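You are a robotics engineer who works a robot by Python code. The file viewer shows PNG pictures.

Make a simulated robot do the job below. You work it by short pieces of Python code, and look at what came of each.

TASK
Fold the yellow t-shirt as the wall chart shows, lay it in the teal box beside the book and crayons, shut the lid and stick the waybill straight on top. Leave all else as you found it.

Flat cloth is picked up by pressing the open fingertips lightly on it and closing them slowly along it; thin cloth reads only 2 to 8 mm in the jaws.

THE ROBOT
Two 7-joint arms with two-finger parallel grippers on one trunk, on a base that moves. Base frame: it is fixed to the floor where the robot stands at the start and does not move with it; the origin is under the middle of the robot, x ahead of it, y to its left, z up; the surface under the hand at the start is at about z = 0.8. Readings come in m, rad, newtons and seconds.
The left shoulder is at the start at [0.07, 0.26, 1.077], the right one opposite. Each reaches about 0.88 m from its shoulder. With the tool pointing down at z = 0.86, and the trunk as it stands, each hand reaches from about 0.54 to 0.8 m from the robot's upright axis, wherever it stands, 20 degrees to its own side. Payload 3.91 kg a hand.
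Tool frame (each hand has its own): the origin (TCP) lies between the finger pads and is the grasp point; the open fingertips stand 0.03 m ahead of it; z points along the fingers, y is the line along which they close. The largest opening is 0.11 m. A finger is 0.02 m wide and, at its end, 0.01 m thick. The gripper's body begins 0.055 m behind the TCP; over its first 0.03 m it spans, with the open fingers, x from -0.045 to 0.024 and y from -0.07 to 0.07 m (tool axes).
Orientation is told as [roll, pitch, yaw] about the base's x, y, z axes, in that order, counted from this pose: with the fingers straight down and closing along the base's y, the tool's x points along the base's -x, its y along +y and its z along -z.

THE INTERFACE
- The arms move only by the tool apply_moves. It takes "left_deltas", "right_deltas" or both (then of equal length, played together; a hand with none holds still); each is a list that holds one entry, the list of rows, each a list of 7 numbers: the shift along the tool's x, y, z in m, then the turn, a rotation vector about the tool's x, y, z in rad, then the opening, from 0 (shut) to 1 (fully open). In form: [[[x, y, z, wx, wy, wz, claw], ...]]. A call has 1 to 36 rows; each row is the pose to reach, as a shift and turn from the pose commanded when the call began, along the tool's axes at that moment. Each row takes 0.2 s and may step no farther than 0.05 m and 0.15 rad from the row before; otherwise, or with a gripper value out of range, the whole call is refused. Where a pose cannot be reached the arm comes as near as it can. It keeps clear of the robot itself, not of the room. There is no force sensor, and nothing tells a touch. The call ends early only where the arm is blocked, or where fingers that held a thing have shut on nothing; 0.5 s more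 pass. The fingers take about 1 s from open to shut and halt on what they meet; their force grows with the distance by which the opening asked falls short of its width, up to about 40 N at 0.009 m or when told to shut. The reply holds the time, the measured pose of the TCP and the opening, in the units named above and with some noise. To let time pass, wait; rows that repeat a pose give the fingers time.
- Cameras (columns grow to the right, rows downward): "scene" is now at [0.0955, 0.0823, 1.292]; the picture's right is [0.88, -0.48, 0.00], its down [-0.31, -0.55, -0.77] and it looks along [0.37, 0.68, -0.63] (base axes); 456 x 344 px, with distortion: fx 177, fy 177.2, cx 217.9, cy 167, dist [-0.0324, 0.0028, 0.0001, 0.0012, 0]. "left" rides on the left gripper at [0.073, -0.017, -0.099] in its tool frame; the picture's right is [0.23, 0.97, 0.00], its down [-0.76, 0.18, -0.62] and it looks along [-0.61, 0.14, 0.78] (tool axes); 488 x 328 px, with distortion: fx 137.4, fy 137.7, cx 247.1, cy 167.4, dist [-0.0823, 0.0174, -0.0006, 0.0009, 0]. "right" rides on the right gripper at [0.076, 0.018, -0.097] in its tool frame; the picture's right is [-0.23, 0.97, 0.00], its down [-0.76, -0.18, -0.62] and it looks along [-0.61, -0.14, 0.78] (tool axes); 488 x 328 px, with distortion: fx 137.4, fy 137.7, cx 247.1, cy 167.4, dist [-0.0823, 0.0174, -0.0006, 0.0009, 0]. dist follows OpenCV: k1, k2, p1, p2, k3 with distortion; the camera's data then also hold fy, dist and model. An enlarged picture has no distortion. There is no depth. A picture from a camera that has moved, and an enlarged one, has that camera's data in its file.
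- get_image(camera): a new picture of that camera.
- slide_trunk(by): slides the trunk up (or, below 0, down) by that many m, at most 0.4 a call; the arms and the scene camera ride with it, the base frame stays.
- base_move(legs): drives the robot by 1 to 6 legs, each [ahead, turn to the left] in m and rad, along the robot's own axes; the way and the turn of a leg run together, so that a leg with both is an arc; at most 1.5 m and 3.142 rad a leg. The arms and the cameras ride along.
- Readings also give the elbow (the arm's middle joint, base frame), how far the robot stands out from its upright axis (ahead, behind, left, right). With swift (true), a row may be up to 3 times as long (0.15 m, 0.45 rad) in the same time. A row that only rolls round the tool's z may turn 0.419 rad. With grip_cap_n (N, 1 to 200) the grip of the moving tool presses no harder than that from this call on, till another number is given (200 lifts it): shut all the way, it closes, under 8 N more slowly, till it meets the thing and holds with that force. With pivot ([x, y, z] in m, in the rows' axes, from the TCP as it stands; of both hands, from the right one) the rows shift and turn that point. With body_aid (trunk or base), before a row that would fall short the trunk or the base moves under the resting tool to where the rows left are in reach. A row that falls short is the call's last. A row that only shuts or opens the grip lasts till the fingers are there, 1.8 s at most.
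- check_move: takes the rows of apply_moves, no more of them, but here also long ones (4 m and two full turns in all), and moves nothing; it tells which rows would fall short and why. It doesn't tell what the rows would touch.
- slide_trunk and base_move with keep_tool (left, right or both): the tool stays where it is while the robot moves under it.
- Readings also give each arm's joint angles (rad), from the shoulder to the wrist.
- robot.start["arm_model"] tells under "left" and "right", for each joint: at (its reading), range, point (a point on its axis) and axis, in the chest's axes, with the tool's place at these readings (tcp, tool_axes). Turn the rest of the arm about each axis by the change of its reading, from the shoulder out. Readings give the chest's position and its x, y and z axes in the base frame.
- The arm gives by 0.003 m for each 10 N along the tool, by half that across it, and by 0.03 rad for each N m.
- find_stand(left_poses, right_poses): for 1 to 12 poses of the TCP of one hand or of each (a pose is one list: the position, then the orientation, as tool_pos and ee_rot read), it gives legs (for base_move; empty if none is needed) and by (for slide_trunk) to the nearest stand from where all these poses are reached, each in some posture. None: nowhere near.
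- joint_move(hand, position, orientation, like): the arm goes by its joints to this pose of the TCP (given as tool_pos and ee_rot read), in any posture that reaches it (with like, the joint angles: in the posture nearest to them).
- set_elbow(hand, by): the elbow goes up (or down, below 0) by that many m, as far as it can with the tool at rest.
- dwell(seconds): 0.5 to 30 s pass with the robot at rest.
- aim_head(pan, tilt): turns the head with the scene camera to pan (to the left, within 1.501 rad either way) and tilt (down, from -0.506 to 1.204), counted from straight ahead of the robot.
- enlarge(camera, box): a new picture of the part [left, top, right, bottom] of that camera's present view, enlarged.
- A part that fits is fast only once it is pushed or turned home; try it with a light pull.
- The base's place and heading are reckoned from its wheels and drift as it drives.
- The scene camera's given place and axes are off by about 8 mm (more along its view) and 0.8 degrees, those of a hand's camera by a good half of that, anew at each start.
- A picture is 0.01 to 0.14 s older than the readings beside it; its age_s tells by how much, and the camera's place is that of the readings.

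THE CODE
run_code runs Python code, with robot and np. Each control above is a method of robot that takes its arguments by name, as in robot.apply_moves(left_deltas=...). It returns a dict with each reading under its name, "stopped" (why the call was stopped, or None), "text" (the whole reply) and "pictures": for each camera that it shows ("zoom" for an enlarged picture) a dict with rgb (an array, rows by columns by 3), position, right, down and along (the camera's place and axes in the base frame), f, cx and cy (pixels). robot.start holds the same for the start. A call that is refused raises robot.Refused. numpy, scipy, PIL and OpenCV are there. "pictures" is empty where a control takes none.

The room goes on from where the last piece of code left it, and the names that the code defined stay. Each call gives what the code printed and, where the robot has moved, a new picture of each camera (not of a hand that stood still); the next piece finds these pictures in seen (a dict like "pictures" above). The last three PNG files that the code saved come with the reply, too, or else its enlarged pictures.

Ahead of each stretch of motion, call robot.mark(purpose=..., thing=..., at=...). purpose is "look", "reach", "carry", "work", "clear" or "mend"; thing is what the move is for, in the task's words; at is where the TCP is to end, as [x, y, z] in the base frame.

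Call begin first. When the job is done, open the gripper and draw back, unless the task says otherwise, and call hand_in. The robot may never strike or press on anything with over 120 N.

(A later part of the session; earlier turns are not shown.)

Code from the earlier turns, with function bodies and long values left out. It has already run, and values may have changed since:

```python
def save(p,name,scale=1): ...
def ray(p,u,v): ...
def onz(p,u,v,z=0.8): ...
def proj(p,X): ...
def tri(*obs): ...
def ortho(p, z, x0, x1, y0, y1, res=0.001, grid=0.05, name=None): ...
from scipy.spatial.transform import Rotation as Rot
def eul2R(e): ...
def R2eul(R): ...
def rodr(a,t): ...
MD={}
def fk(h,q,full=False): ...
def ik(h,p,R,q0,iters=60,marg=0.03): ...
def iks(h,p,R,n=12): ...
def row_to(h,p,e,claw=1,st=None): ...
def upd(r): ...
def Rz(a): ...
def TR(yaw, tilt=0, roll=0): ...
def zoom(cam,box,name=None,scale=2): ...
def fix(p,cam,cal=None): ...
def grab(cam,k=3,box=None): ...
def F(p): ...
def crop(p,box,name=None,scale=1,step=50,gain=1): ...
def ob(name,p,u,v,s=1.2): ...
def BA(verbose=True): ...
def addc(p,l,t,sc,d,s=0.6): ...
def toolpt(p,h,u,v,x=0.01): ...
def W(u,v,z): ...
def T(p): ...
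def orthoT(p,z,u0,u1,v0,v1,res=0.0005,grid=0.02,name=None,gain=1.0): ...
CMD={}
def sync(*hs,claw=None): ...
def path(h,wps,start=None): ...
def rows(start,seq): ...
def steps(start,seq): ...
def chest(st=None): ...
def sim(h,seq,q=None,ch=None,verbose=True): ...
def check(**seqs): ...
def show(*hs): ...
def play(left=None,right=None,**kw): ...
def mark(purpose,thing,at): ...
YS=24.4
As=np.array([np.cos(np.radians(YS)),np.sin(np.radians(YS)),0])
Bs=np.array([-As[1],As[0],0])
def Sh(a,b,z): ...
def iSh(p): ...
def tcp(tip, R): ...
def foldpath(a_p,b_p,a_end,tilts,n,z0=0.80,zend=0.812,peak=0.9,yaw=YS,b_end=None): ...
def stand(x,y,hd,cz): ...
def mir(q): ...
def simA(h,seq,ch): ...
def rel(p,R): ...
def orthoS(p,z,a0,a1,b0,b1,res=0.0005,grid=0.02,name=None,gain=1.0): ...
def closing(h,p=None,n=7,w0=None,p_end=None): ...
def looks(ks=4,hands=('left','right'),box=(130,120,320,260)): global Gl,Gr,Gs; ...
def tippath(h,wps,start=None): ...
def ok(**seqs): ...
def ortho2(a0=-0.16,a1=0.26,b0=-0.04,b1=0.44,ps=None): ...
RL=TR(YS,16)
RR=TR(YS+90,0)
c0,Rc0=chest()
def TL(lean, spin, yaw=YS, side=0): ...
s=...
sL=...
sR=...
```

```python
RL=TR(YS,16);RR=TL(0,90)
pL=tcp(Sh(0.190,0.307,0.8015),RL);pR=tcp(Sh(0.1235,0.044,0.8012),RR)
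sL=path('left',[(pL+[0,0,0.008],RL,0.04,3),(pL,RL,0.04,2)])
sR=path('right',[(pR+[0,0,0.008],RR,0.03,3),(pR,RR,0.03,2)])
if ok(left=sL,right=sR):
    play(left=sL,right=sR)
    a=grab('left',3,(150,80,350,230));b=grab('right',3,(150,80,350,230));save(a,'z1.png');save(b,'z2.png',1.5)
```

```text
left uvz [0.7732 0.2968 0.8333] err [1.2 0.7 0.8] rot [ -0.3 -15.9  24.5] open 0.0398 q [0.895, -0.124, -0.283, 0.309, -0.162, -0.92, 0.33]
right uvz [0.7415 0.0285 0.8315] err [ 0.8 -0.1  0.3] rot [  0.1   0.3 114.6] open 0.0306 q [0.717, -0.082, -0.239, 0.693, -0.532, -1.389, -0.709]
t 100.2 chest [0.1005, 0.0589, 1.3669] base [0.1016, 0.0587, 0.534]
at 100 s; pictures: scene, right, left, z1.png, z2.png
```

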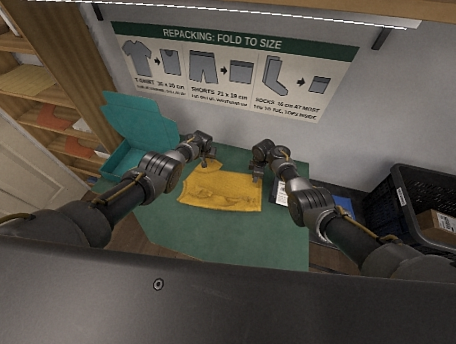

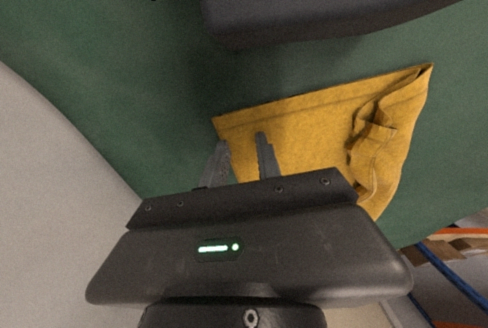

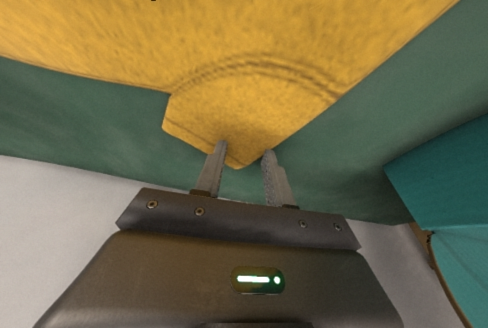

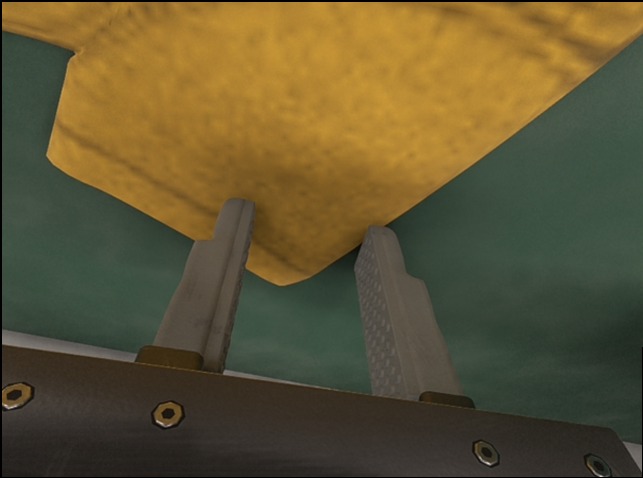

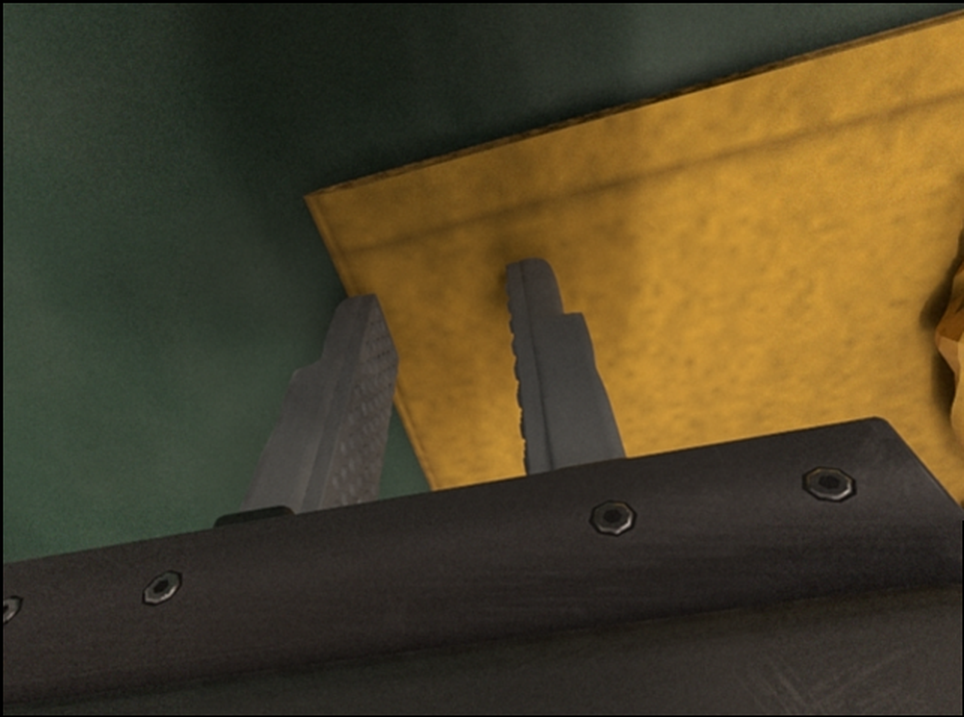

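```python
def closing(h,p_end,n=7,dz=0):
    p0,R,c=CMD[h];w0=c*0.11;p0=p0+[0,0,dz];p_end=p_end+[0,0,dz]
    ws=np.linspace(w0,0.013,n+1)[1:]
    return [(p0+(p_end-p0)*(w0-w)/w0,R,w/0.11) for w in ws]+[(p0+(p_end-p0)*0.85,R,0.0),(p_end,R,0.0),(p_end,R,0.0)]
mark('work','yellow t-shirt',pL)
play(left=closing('left',pL-0.008*Bs),right=closing('right',pR-0.012*As,dz=-0.0003))
a=grab('left',3,(150,80,350,230));b=grab('right',3,(150,80,350,230));save(a,'z1.png',1.5);save(b,'z2.png',1.5)
```

```text
left uvz [0.7745 0.2886 0.8335] err [1.6 0.5 1. ] rot [ -0.2 -16.   24.4] open 0.0031 q [0.911, -0.141, -0.286, 0.272, -0.143, -0.902, 0.325]
right uvz [0.7305 0.0277 0.8314] err [1.7 0.3 0.5] rot [ -0.3   0.  114.4] open 0.0044 q [0.665, -0.079, -0.223, 0.791, -0.565, -1.429, -0.679]
t 108.0 chest [0.1005, 0.059, 1.3668] base [0.1016, 0.0587, 0.534]
at 108 s; pictures: scene, right, left, z1.png, z2.png
```

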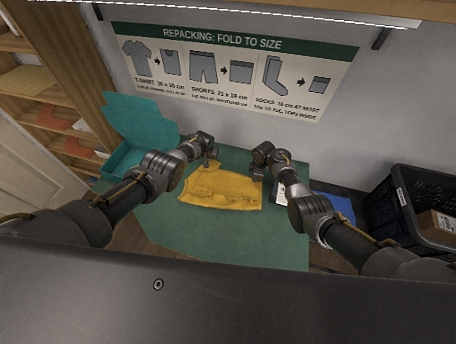

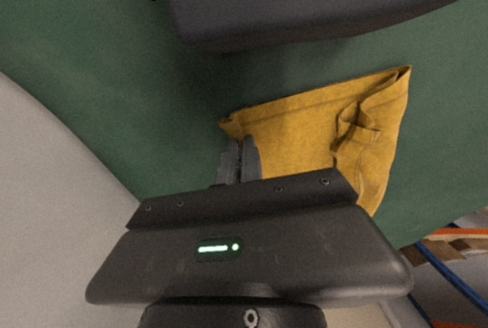

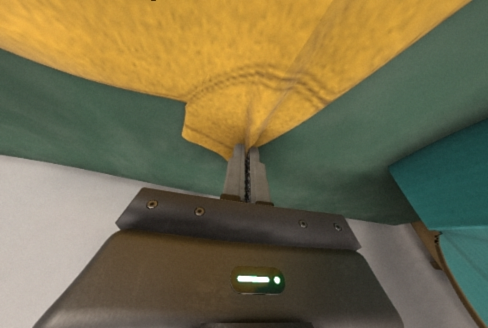

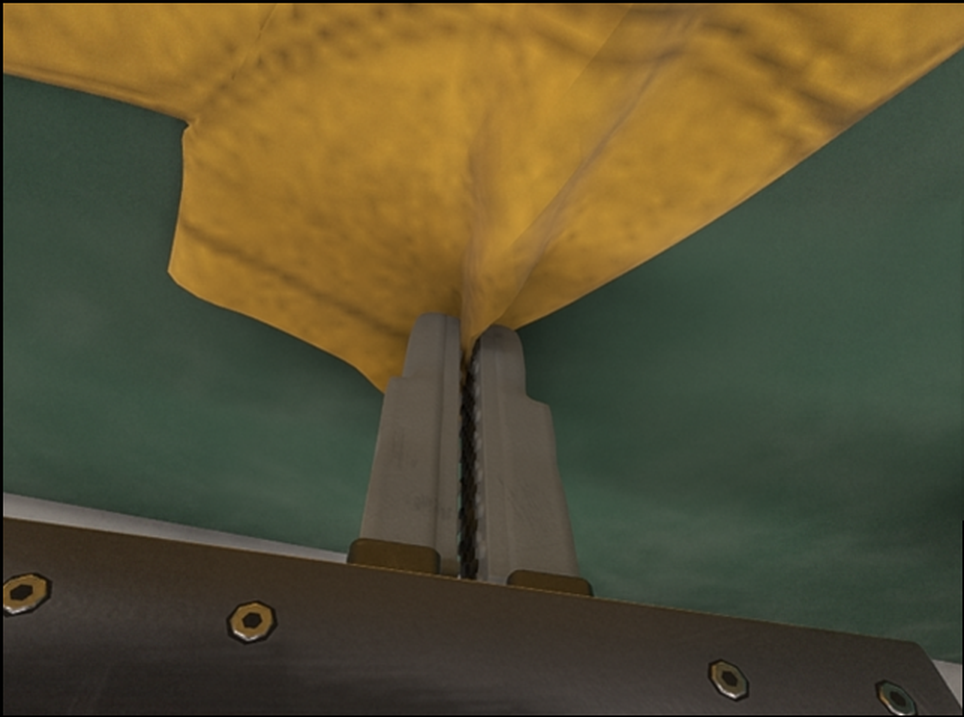

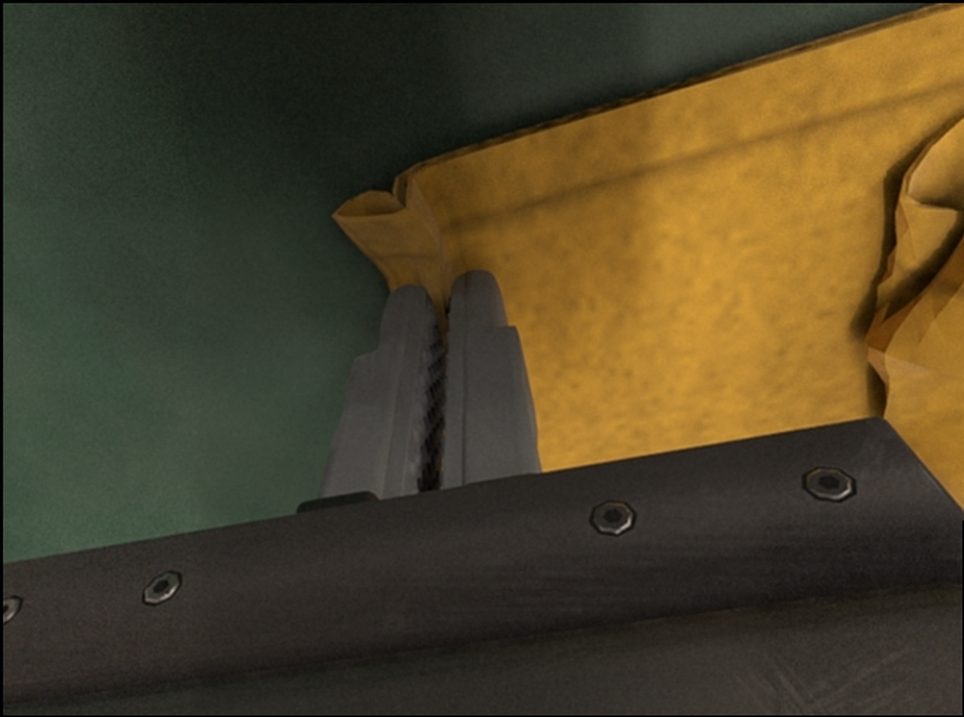

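```python
sL=tippath('left',[(Sh(0.152,0.299,0.838),TR(YS,24),None,3),(Sh(0.110,0.299,0.867),TR(YS,36),None,3),(Sh(0.052,0.298,0.864),TR(YS,48),None,4)])
sR=tippath('right',[(Sh(0.099,0.044,0.817),TL(8,90),None,3),(Sh(0.084,0.045,0.829),TL(18,90),None,3),(Sh(0.064,0.046,0.826),TL(30,90),None,4)])
if ok(left=sL,right=sR):
    mark('work','yellow t-shirt',Sh(-0.03,0.298,0.84))
    play(left=sL,right=sR);looks();ortho2(ps=(Gs,Gr))
```

```text
left uvz [0.6224 0.2722 0.8831] err [ 0.7  0.4 -1. ] rot [ -0.2 -47.7  24.6] open 0.0029 q [0.286, 0.36, -0.925, 1.696, 0.353, -0.998, 0.571]
right uvz [0.6677 0.0229 0.8508] err [ 1.3 -0.1 -1.2] rot [-29.9  -0.2 114.6] open 0.0044 q [0.433, 0.271, -0.897, 1.543, -0.262, -1.306, -0.307]
t 110.7 chest [0.1015, 0.0595, 1.3668] base [0.1016, 0.0587, 0.534]
at 111 s; pictures: scene, right, left, z1.png, z2.png, z3.png
```

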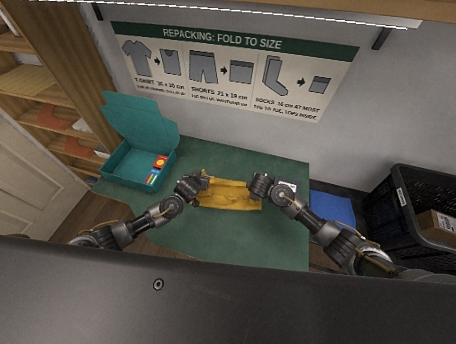

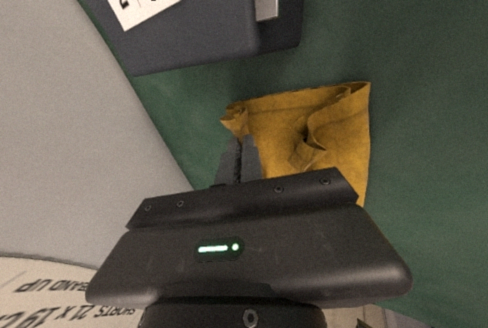

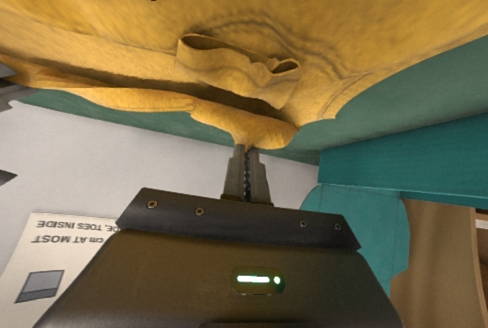

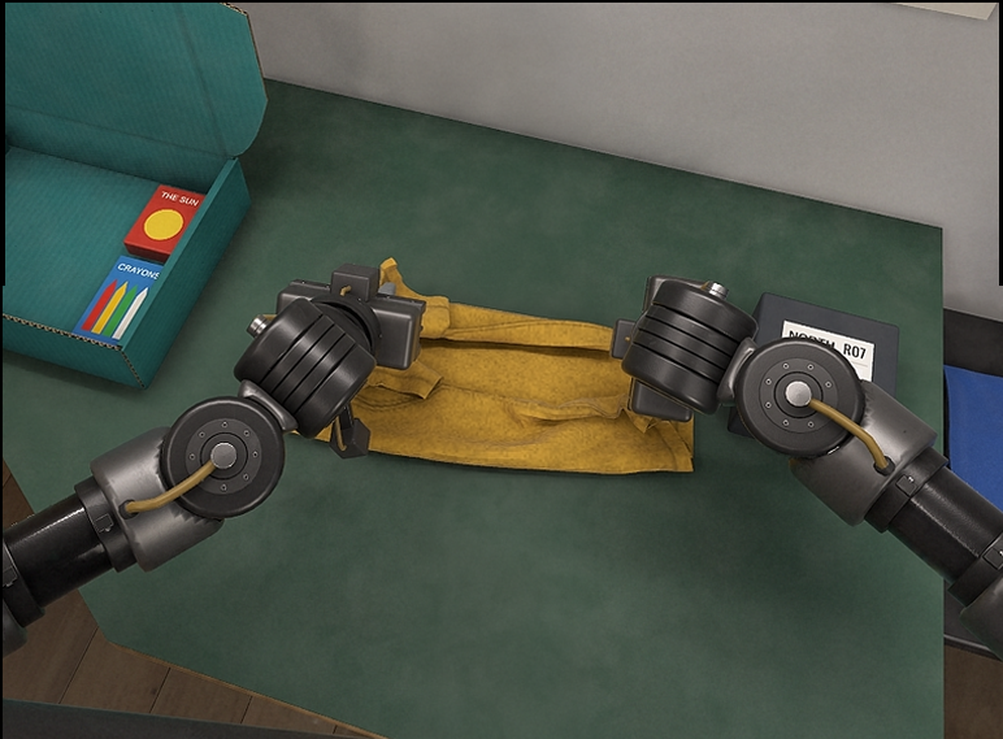

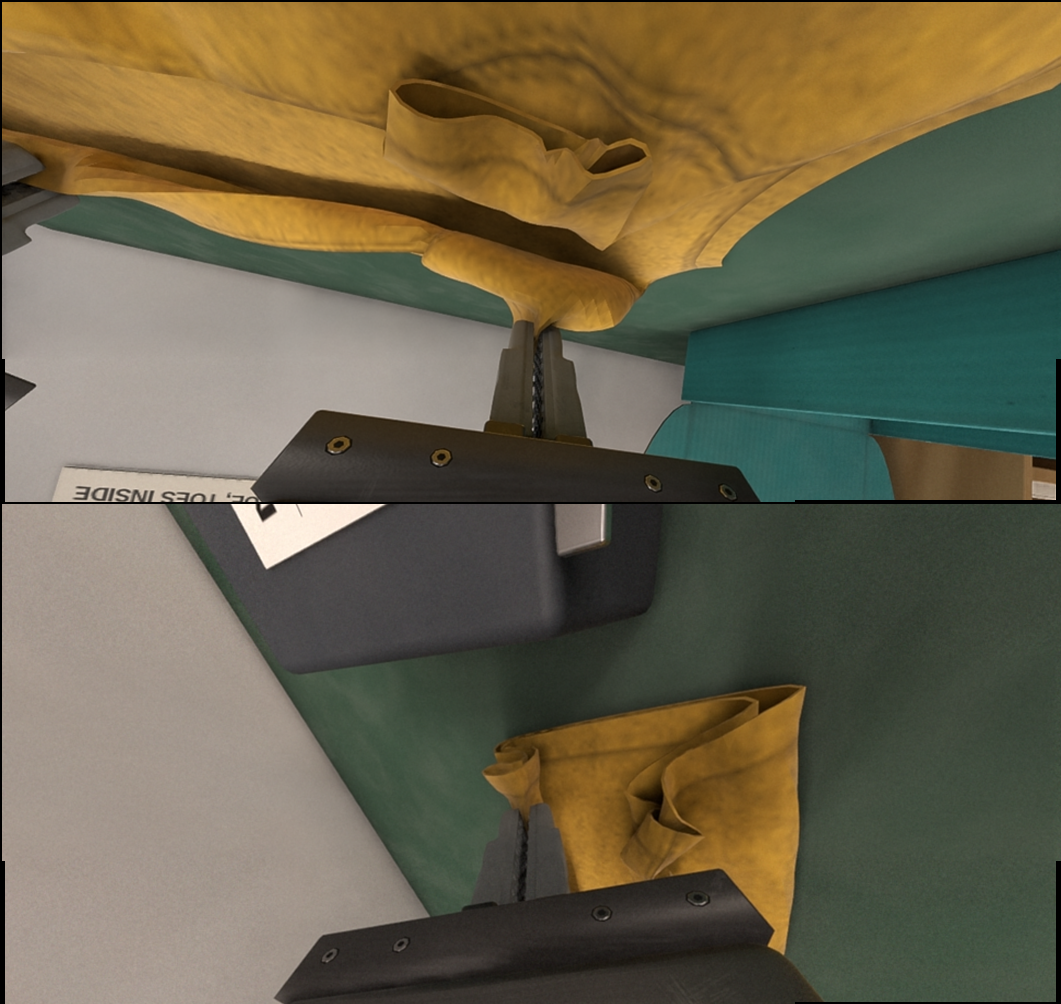

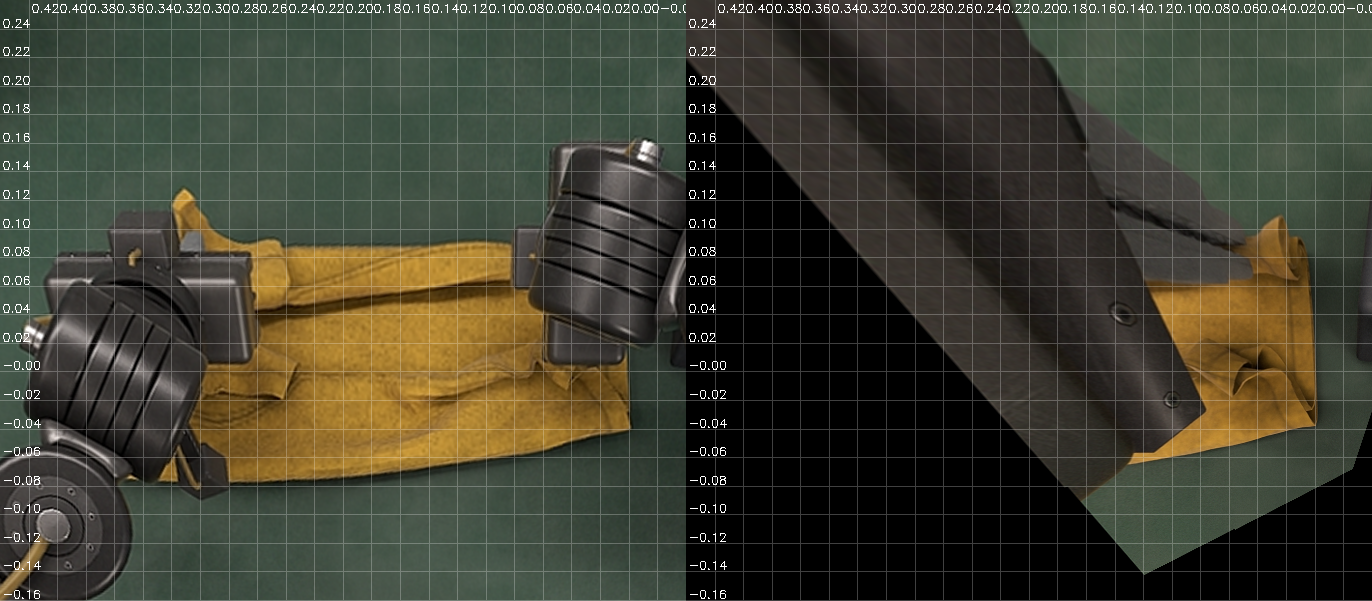

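```python
sL=tippath('left',[(Sh(0.012,0.296,0.843),TR(YS,50),None,3),(Sh(-0.012,0.296,0.828),TR(YS,50),None,3)])
sR=tippath('right',[(Sh(0.056,0.045,0.821),TL(35,90),None,3),(Sh(0.049,0.044,0.816),TL(40,90),None,3)])
if ok(left=sL,right=sR):
    play(left=sL,right=sR);looks();ortho2(ps=(Gs,Gr))
```

```text
left uvz [0.5588 0.2634 0.8466] err [ 1.2  0.2 -0.7] rot [  0.1 -49.8  24.3] open 0.0029 q [0.178, 0.403, -1.079, 1.726, 0.632, -0.871, 0.461]
right uvz [0.649  0.0191 0.8383] err [ 1.6  0.  -0.7] rot [-39.7  -0.1 114.3] open 0.0042 q [0.599, 0.384, -1.433, 1.581, 0.154, -1.251, -0.187]
t 112.6 chest [0.1012, 0.0592, 1.367] base [0.1016, 0.0587, 0.534]
at 113 s; pictures: scene, right, left, z1.png, z2.png, z3.png
```

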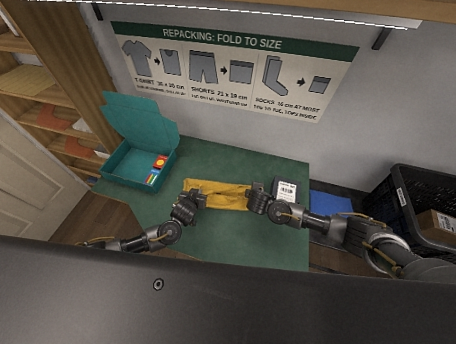

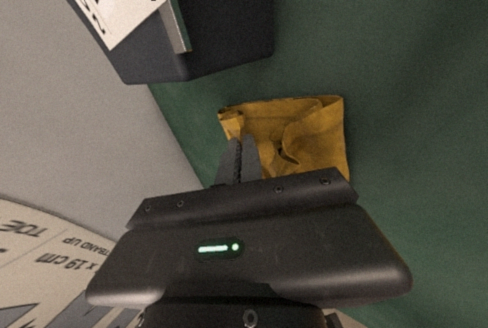

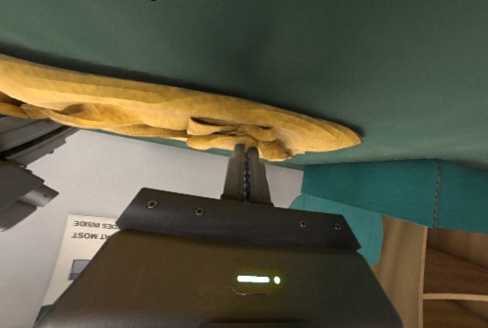

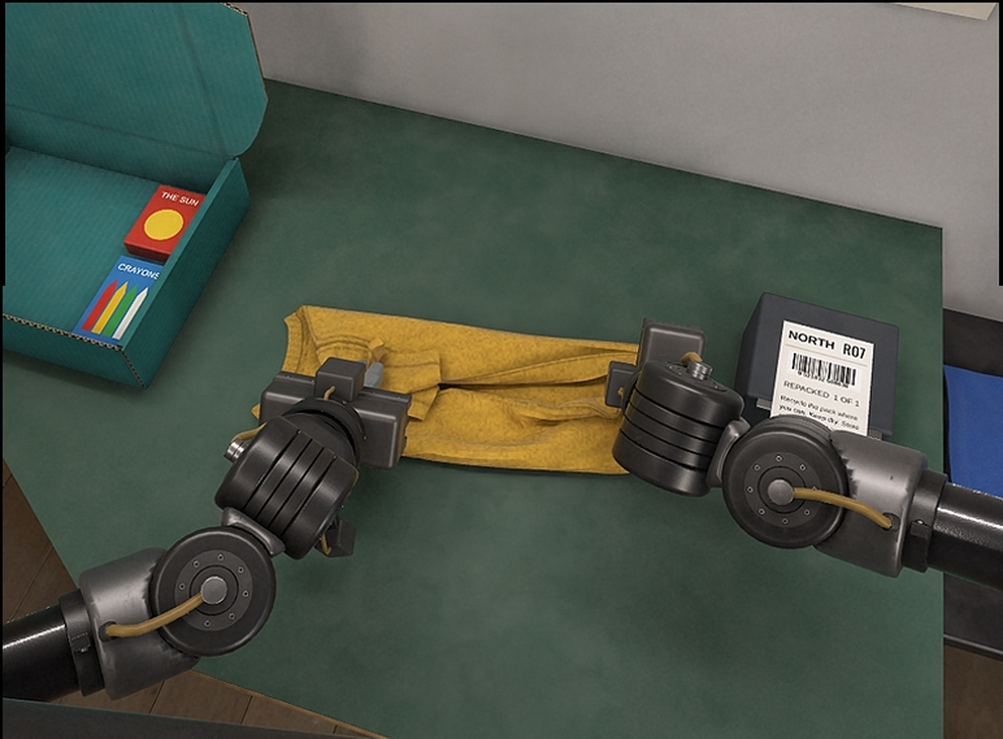

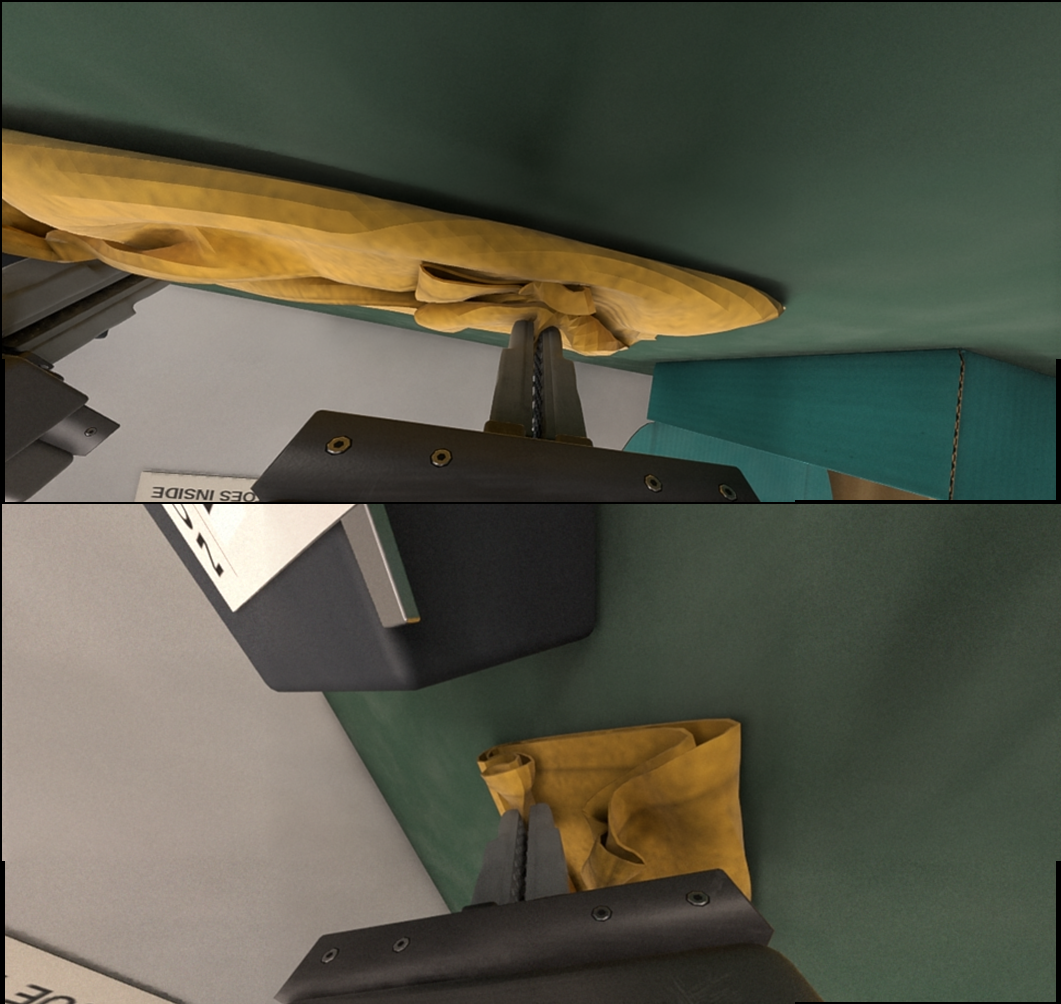

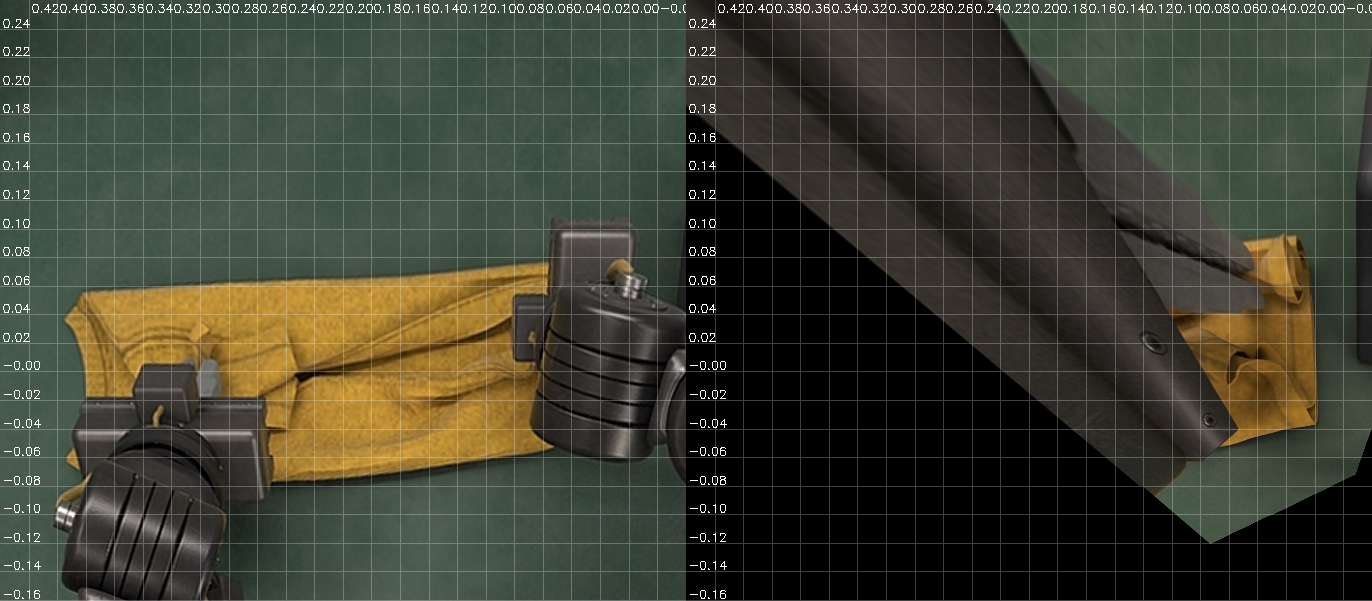

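```python
sL=tippath('left',[(Sh(0.05,0.297,0.857),TR(YS,44),None,4),(Sh(0.120,0.299,0.852),TR(YS,30),None,4)])
if ok(left=sL):
    mark('mend','yellow t-shirt',sL[-1][0])
    play(left=sL);looks();ortho2(ps=(Gs,Gl))
```

```text
left uvz [0.6973 0.2809 0.8772] err [ 0.8  0.5 -0.8] rot [  0.2 -29.9  24.2] open 0.0029 q [0.436, 0.098, -0.478, 1.354, -0.26, -1.201, 0.634]
t 117.8 chest [0.1008, 0.0593, 1.367] base [0.1016, 0.0587, 0.534]
at 118 s; pictures: scene, left, z1.png, z2.png, z3.png
```

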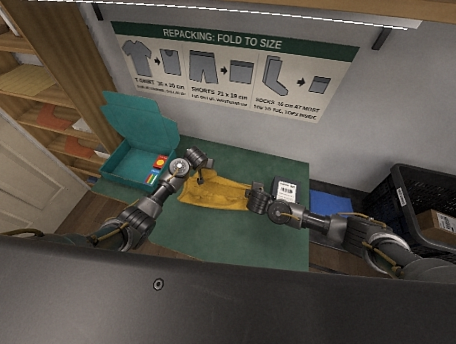

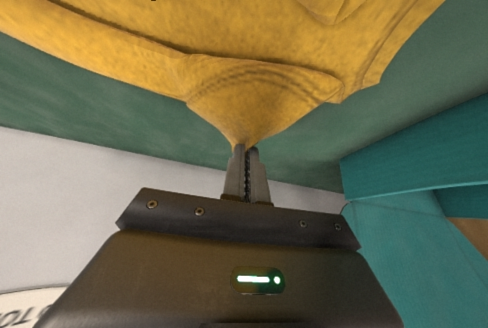

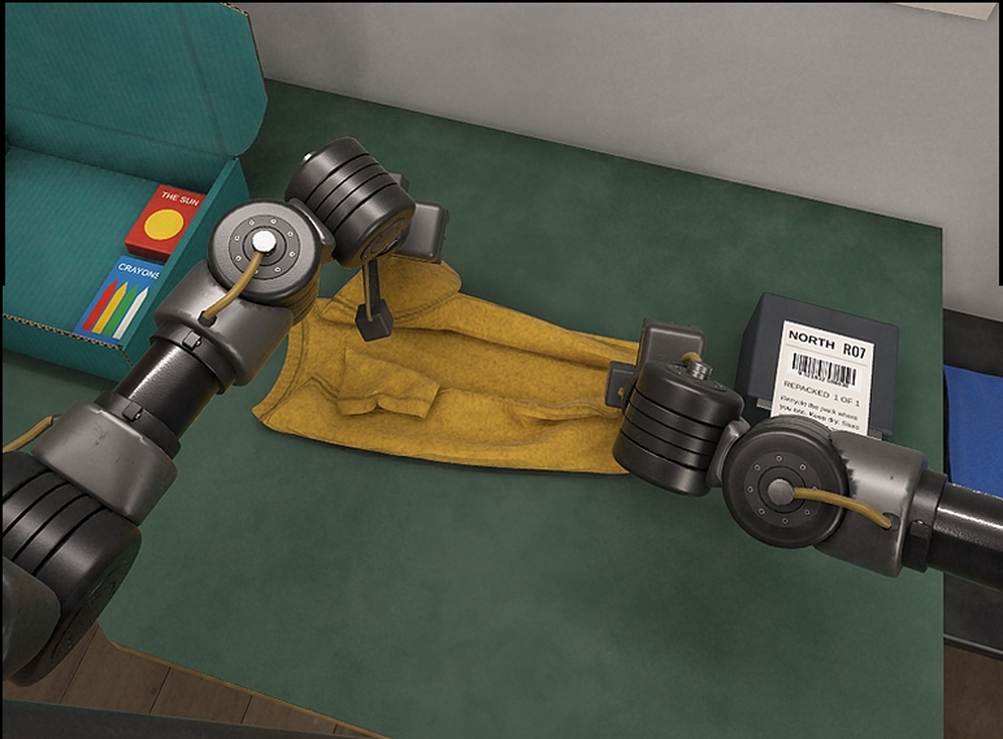

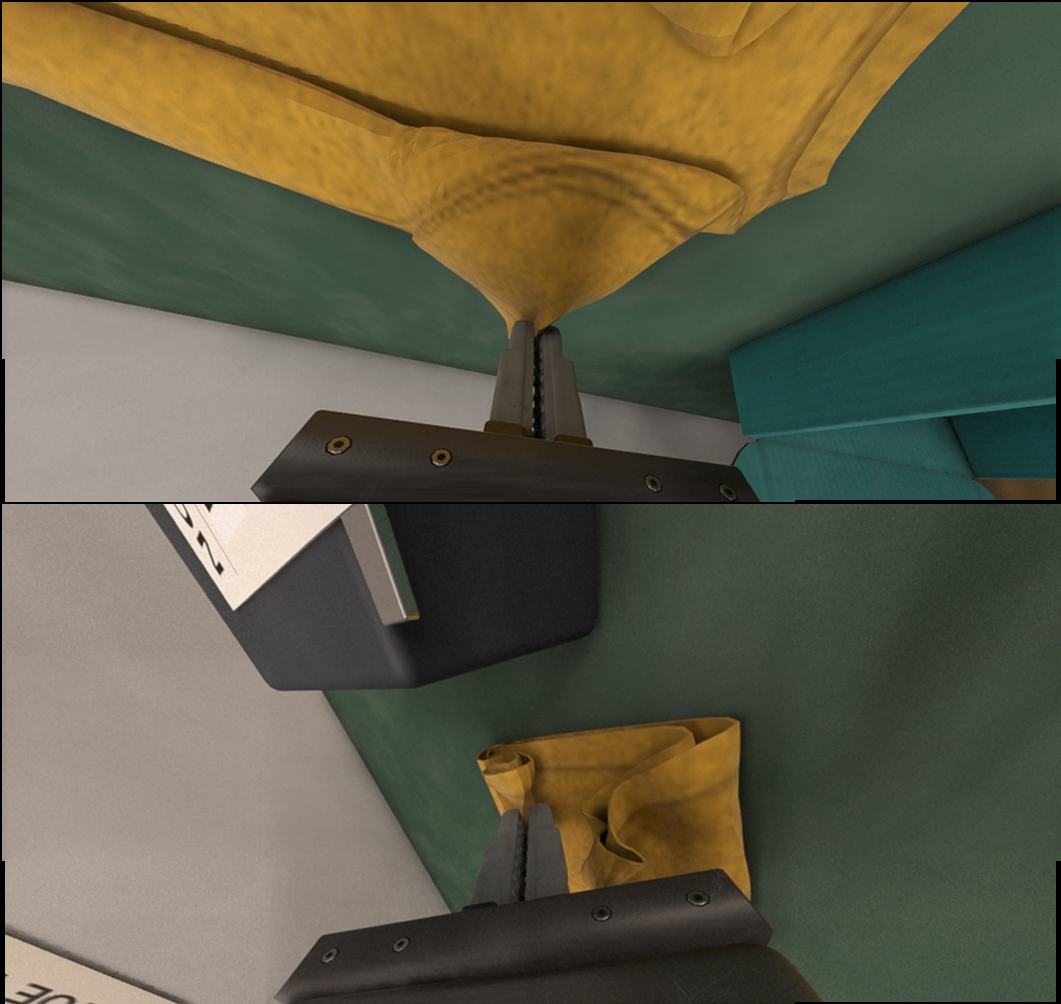

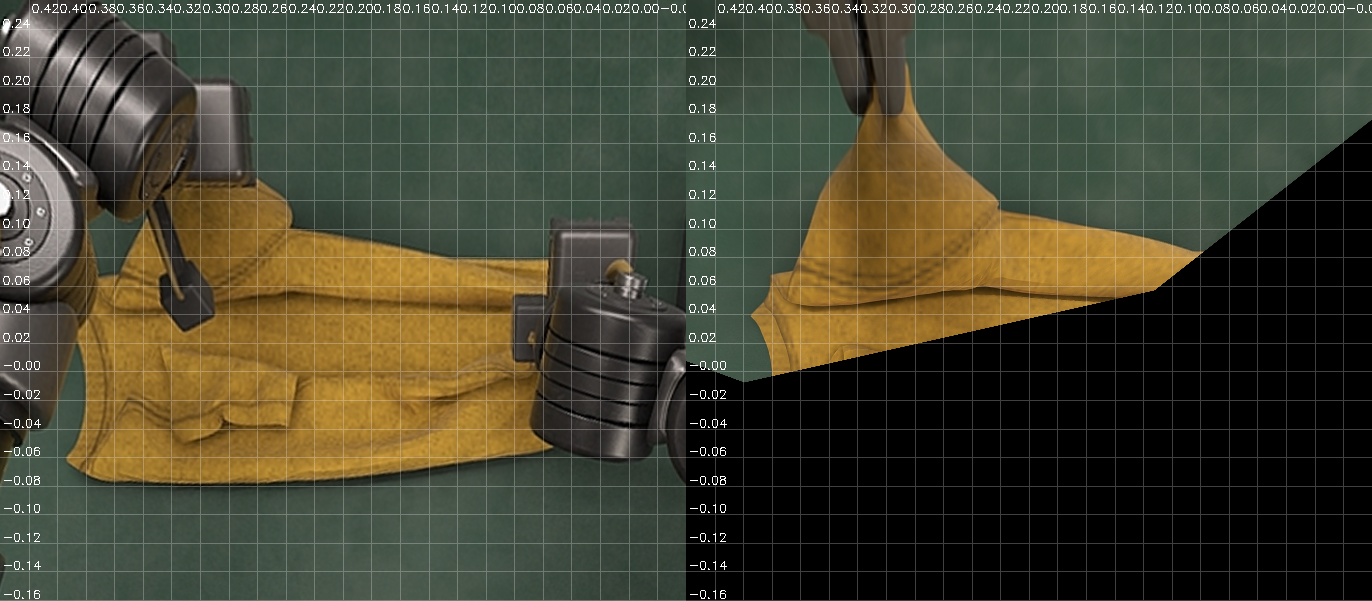

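```python
s1=tippath('left',[(Sh(0.142,0.299,0.846),TR(YS,28),None,3)])
s2=tippath('left',[(Sh(0.10,0.299,0.843),TR(YS,40),None,3),(Sh(0.055,0.298,0.840),TR(YS,50),None,3),(Sh(0.028,0.297,0.829),TR(YS,50),None,3)],start=s1[-1])
if ok(left=s1+s2):
    play(left=s1+s2);looks();ortho2(ps=(Gs,Gl))
```

```text
left uvz [0.5983 0.2686 0.8474] err [ 1.   0.3 -0.9] rot [  0.1 -49.6  24.2] open 0.0029 q [0.222, 0.358, -0.981, 1.635, 0.473, -0.862, 0.518]
t 120.8 chest [0.1012, 0.0593, 1.3674] base [0.1016, 0.0587, 0.534]
at 121 s; pictures: scene, left, z1.png, z2.png, z3.png
```

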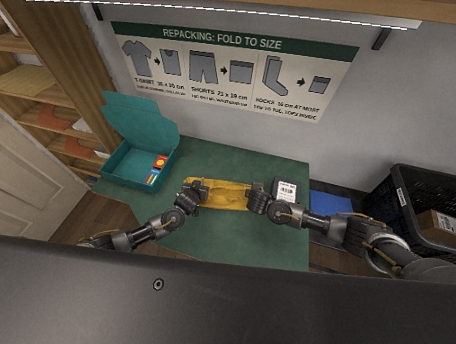

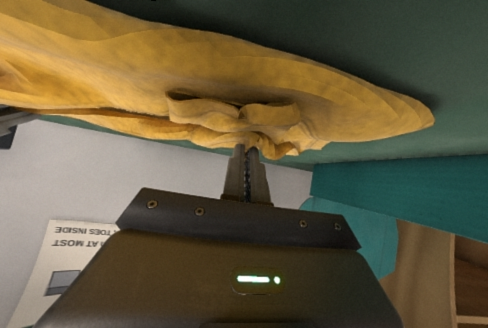

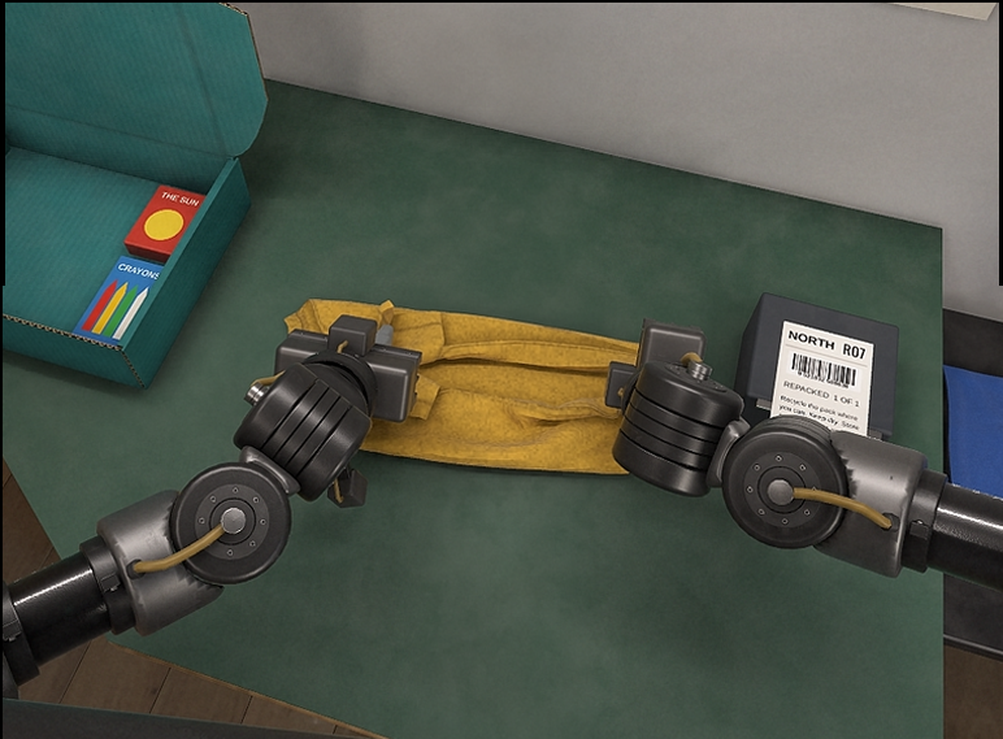

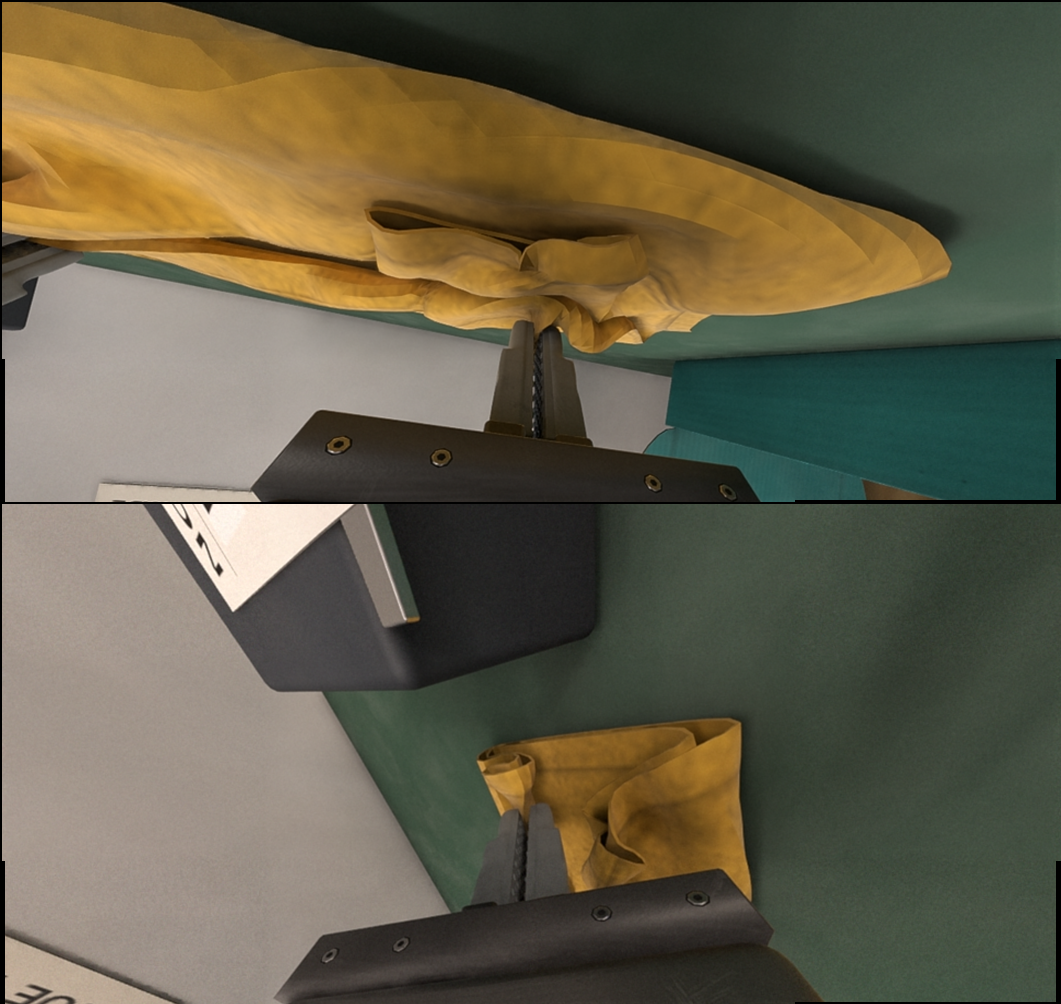

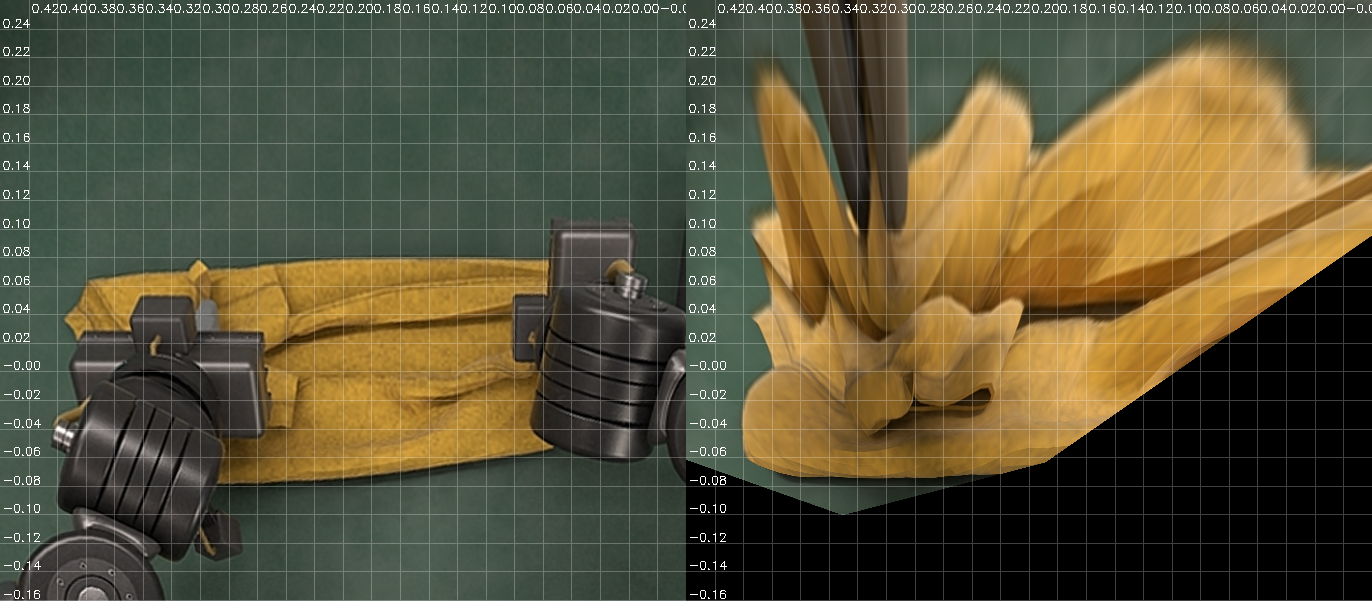

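```python
sL=tippath('left',[(Sh(0.016,0.297,0.826),None,None,2)])
oL=tippath('left',[(Sh(0.015,0.297,0.827),None,0.028,3),(Sh(0.008,0.297,0.838),None,0.03,2),(Sh(-0.03,0.29,0.885),TR(YS,35),0.035,4),(Sh(-0.06,0.27,0.90),TR(YS,25),0.035,3)],start=sL[-1])
oR=tippath('right',[(None,None,None,2),(Sh(0.051,0.044,0.821),None,0.02,3),(Sh(0.042,0.044,0.834),None,0.022,2),(Sh(0.04,0.04,0.885),TL(28,95),0.035,4),(Sh(0.06,0.03,0.90),TL(18,110),0.035,3)])
if ok(left=sL+oL,right=oR):
    mark('clear','yellow t-shirt',oL[-1][0])
    play(left=sL+oL,right=oR);looks();ortho2(ps=(Gs,Gr))
```

```text
left uvz [0.5244 0.2339 0.9266] err [ 1.7  0.3 -0.6] rot [  0.1 -25.   24.1] open 0.0359 q [0.157, 0.246, -0.75, 2.03, 0.279, -1.634, 0.401]
right uvz [0.6713 0.007  0.9277] err [ 1.5 -0.3 -0.8] rot [-16.8   5.9 133.6] open 0.0345 q [0.314, -0.037, -0.264, 1.674, -0.475, -1.712, -1.086]
t 131.8 chest [0.1016, 0.0593, 1.3676] base [0.1016, 0.0587, 0.534]
at 132 s; pictures: scene, right, left, z1.png, z2.png, z3.png
```

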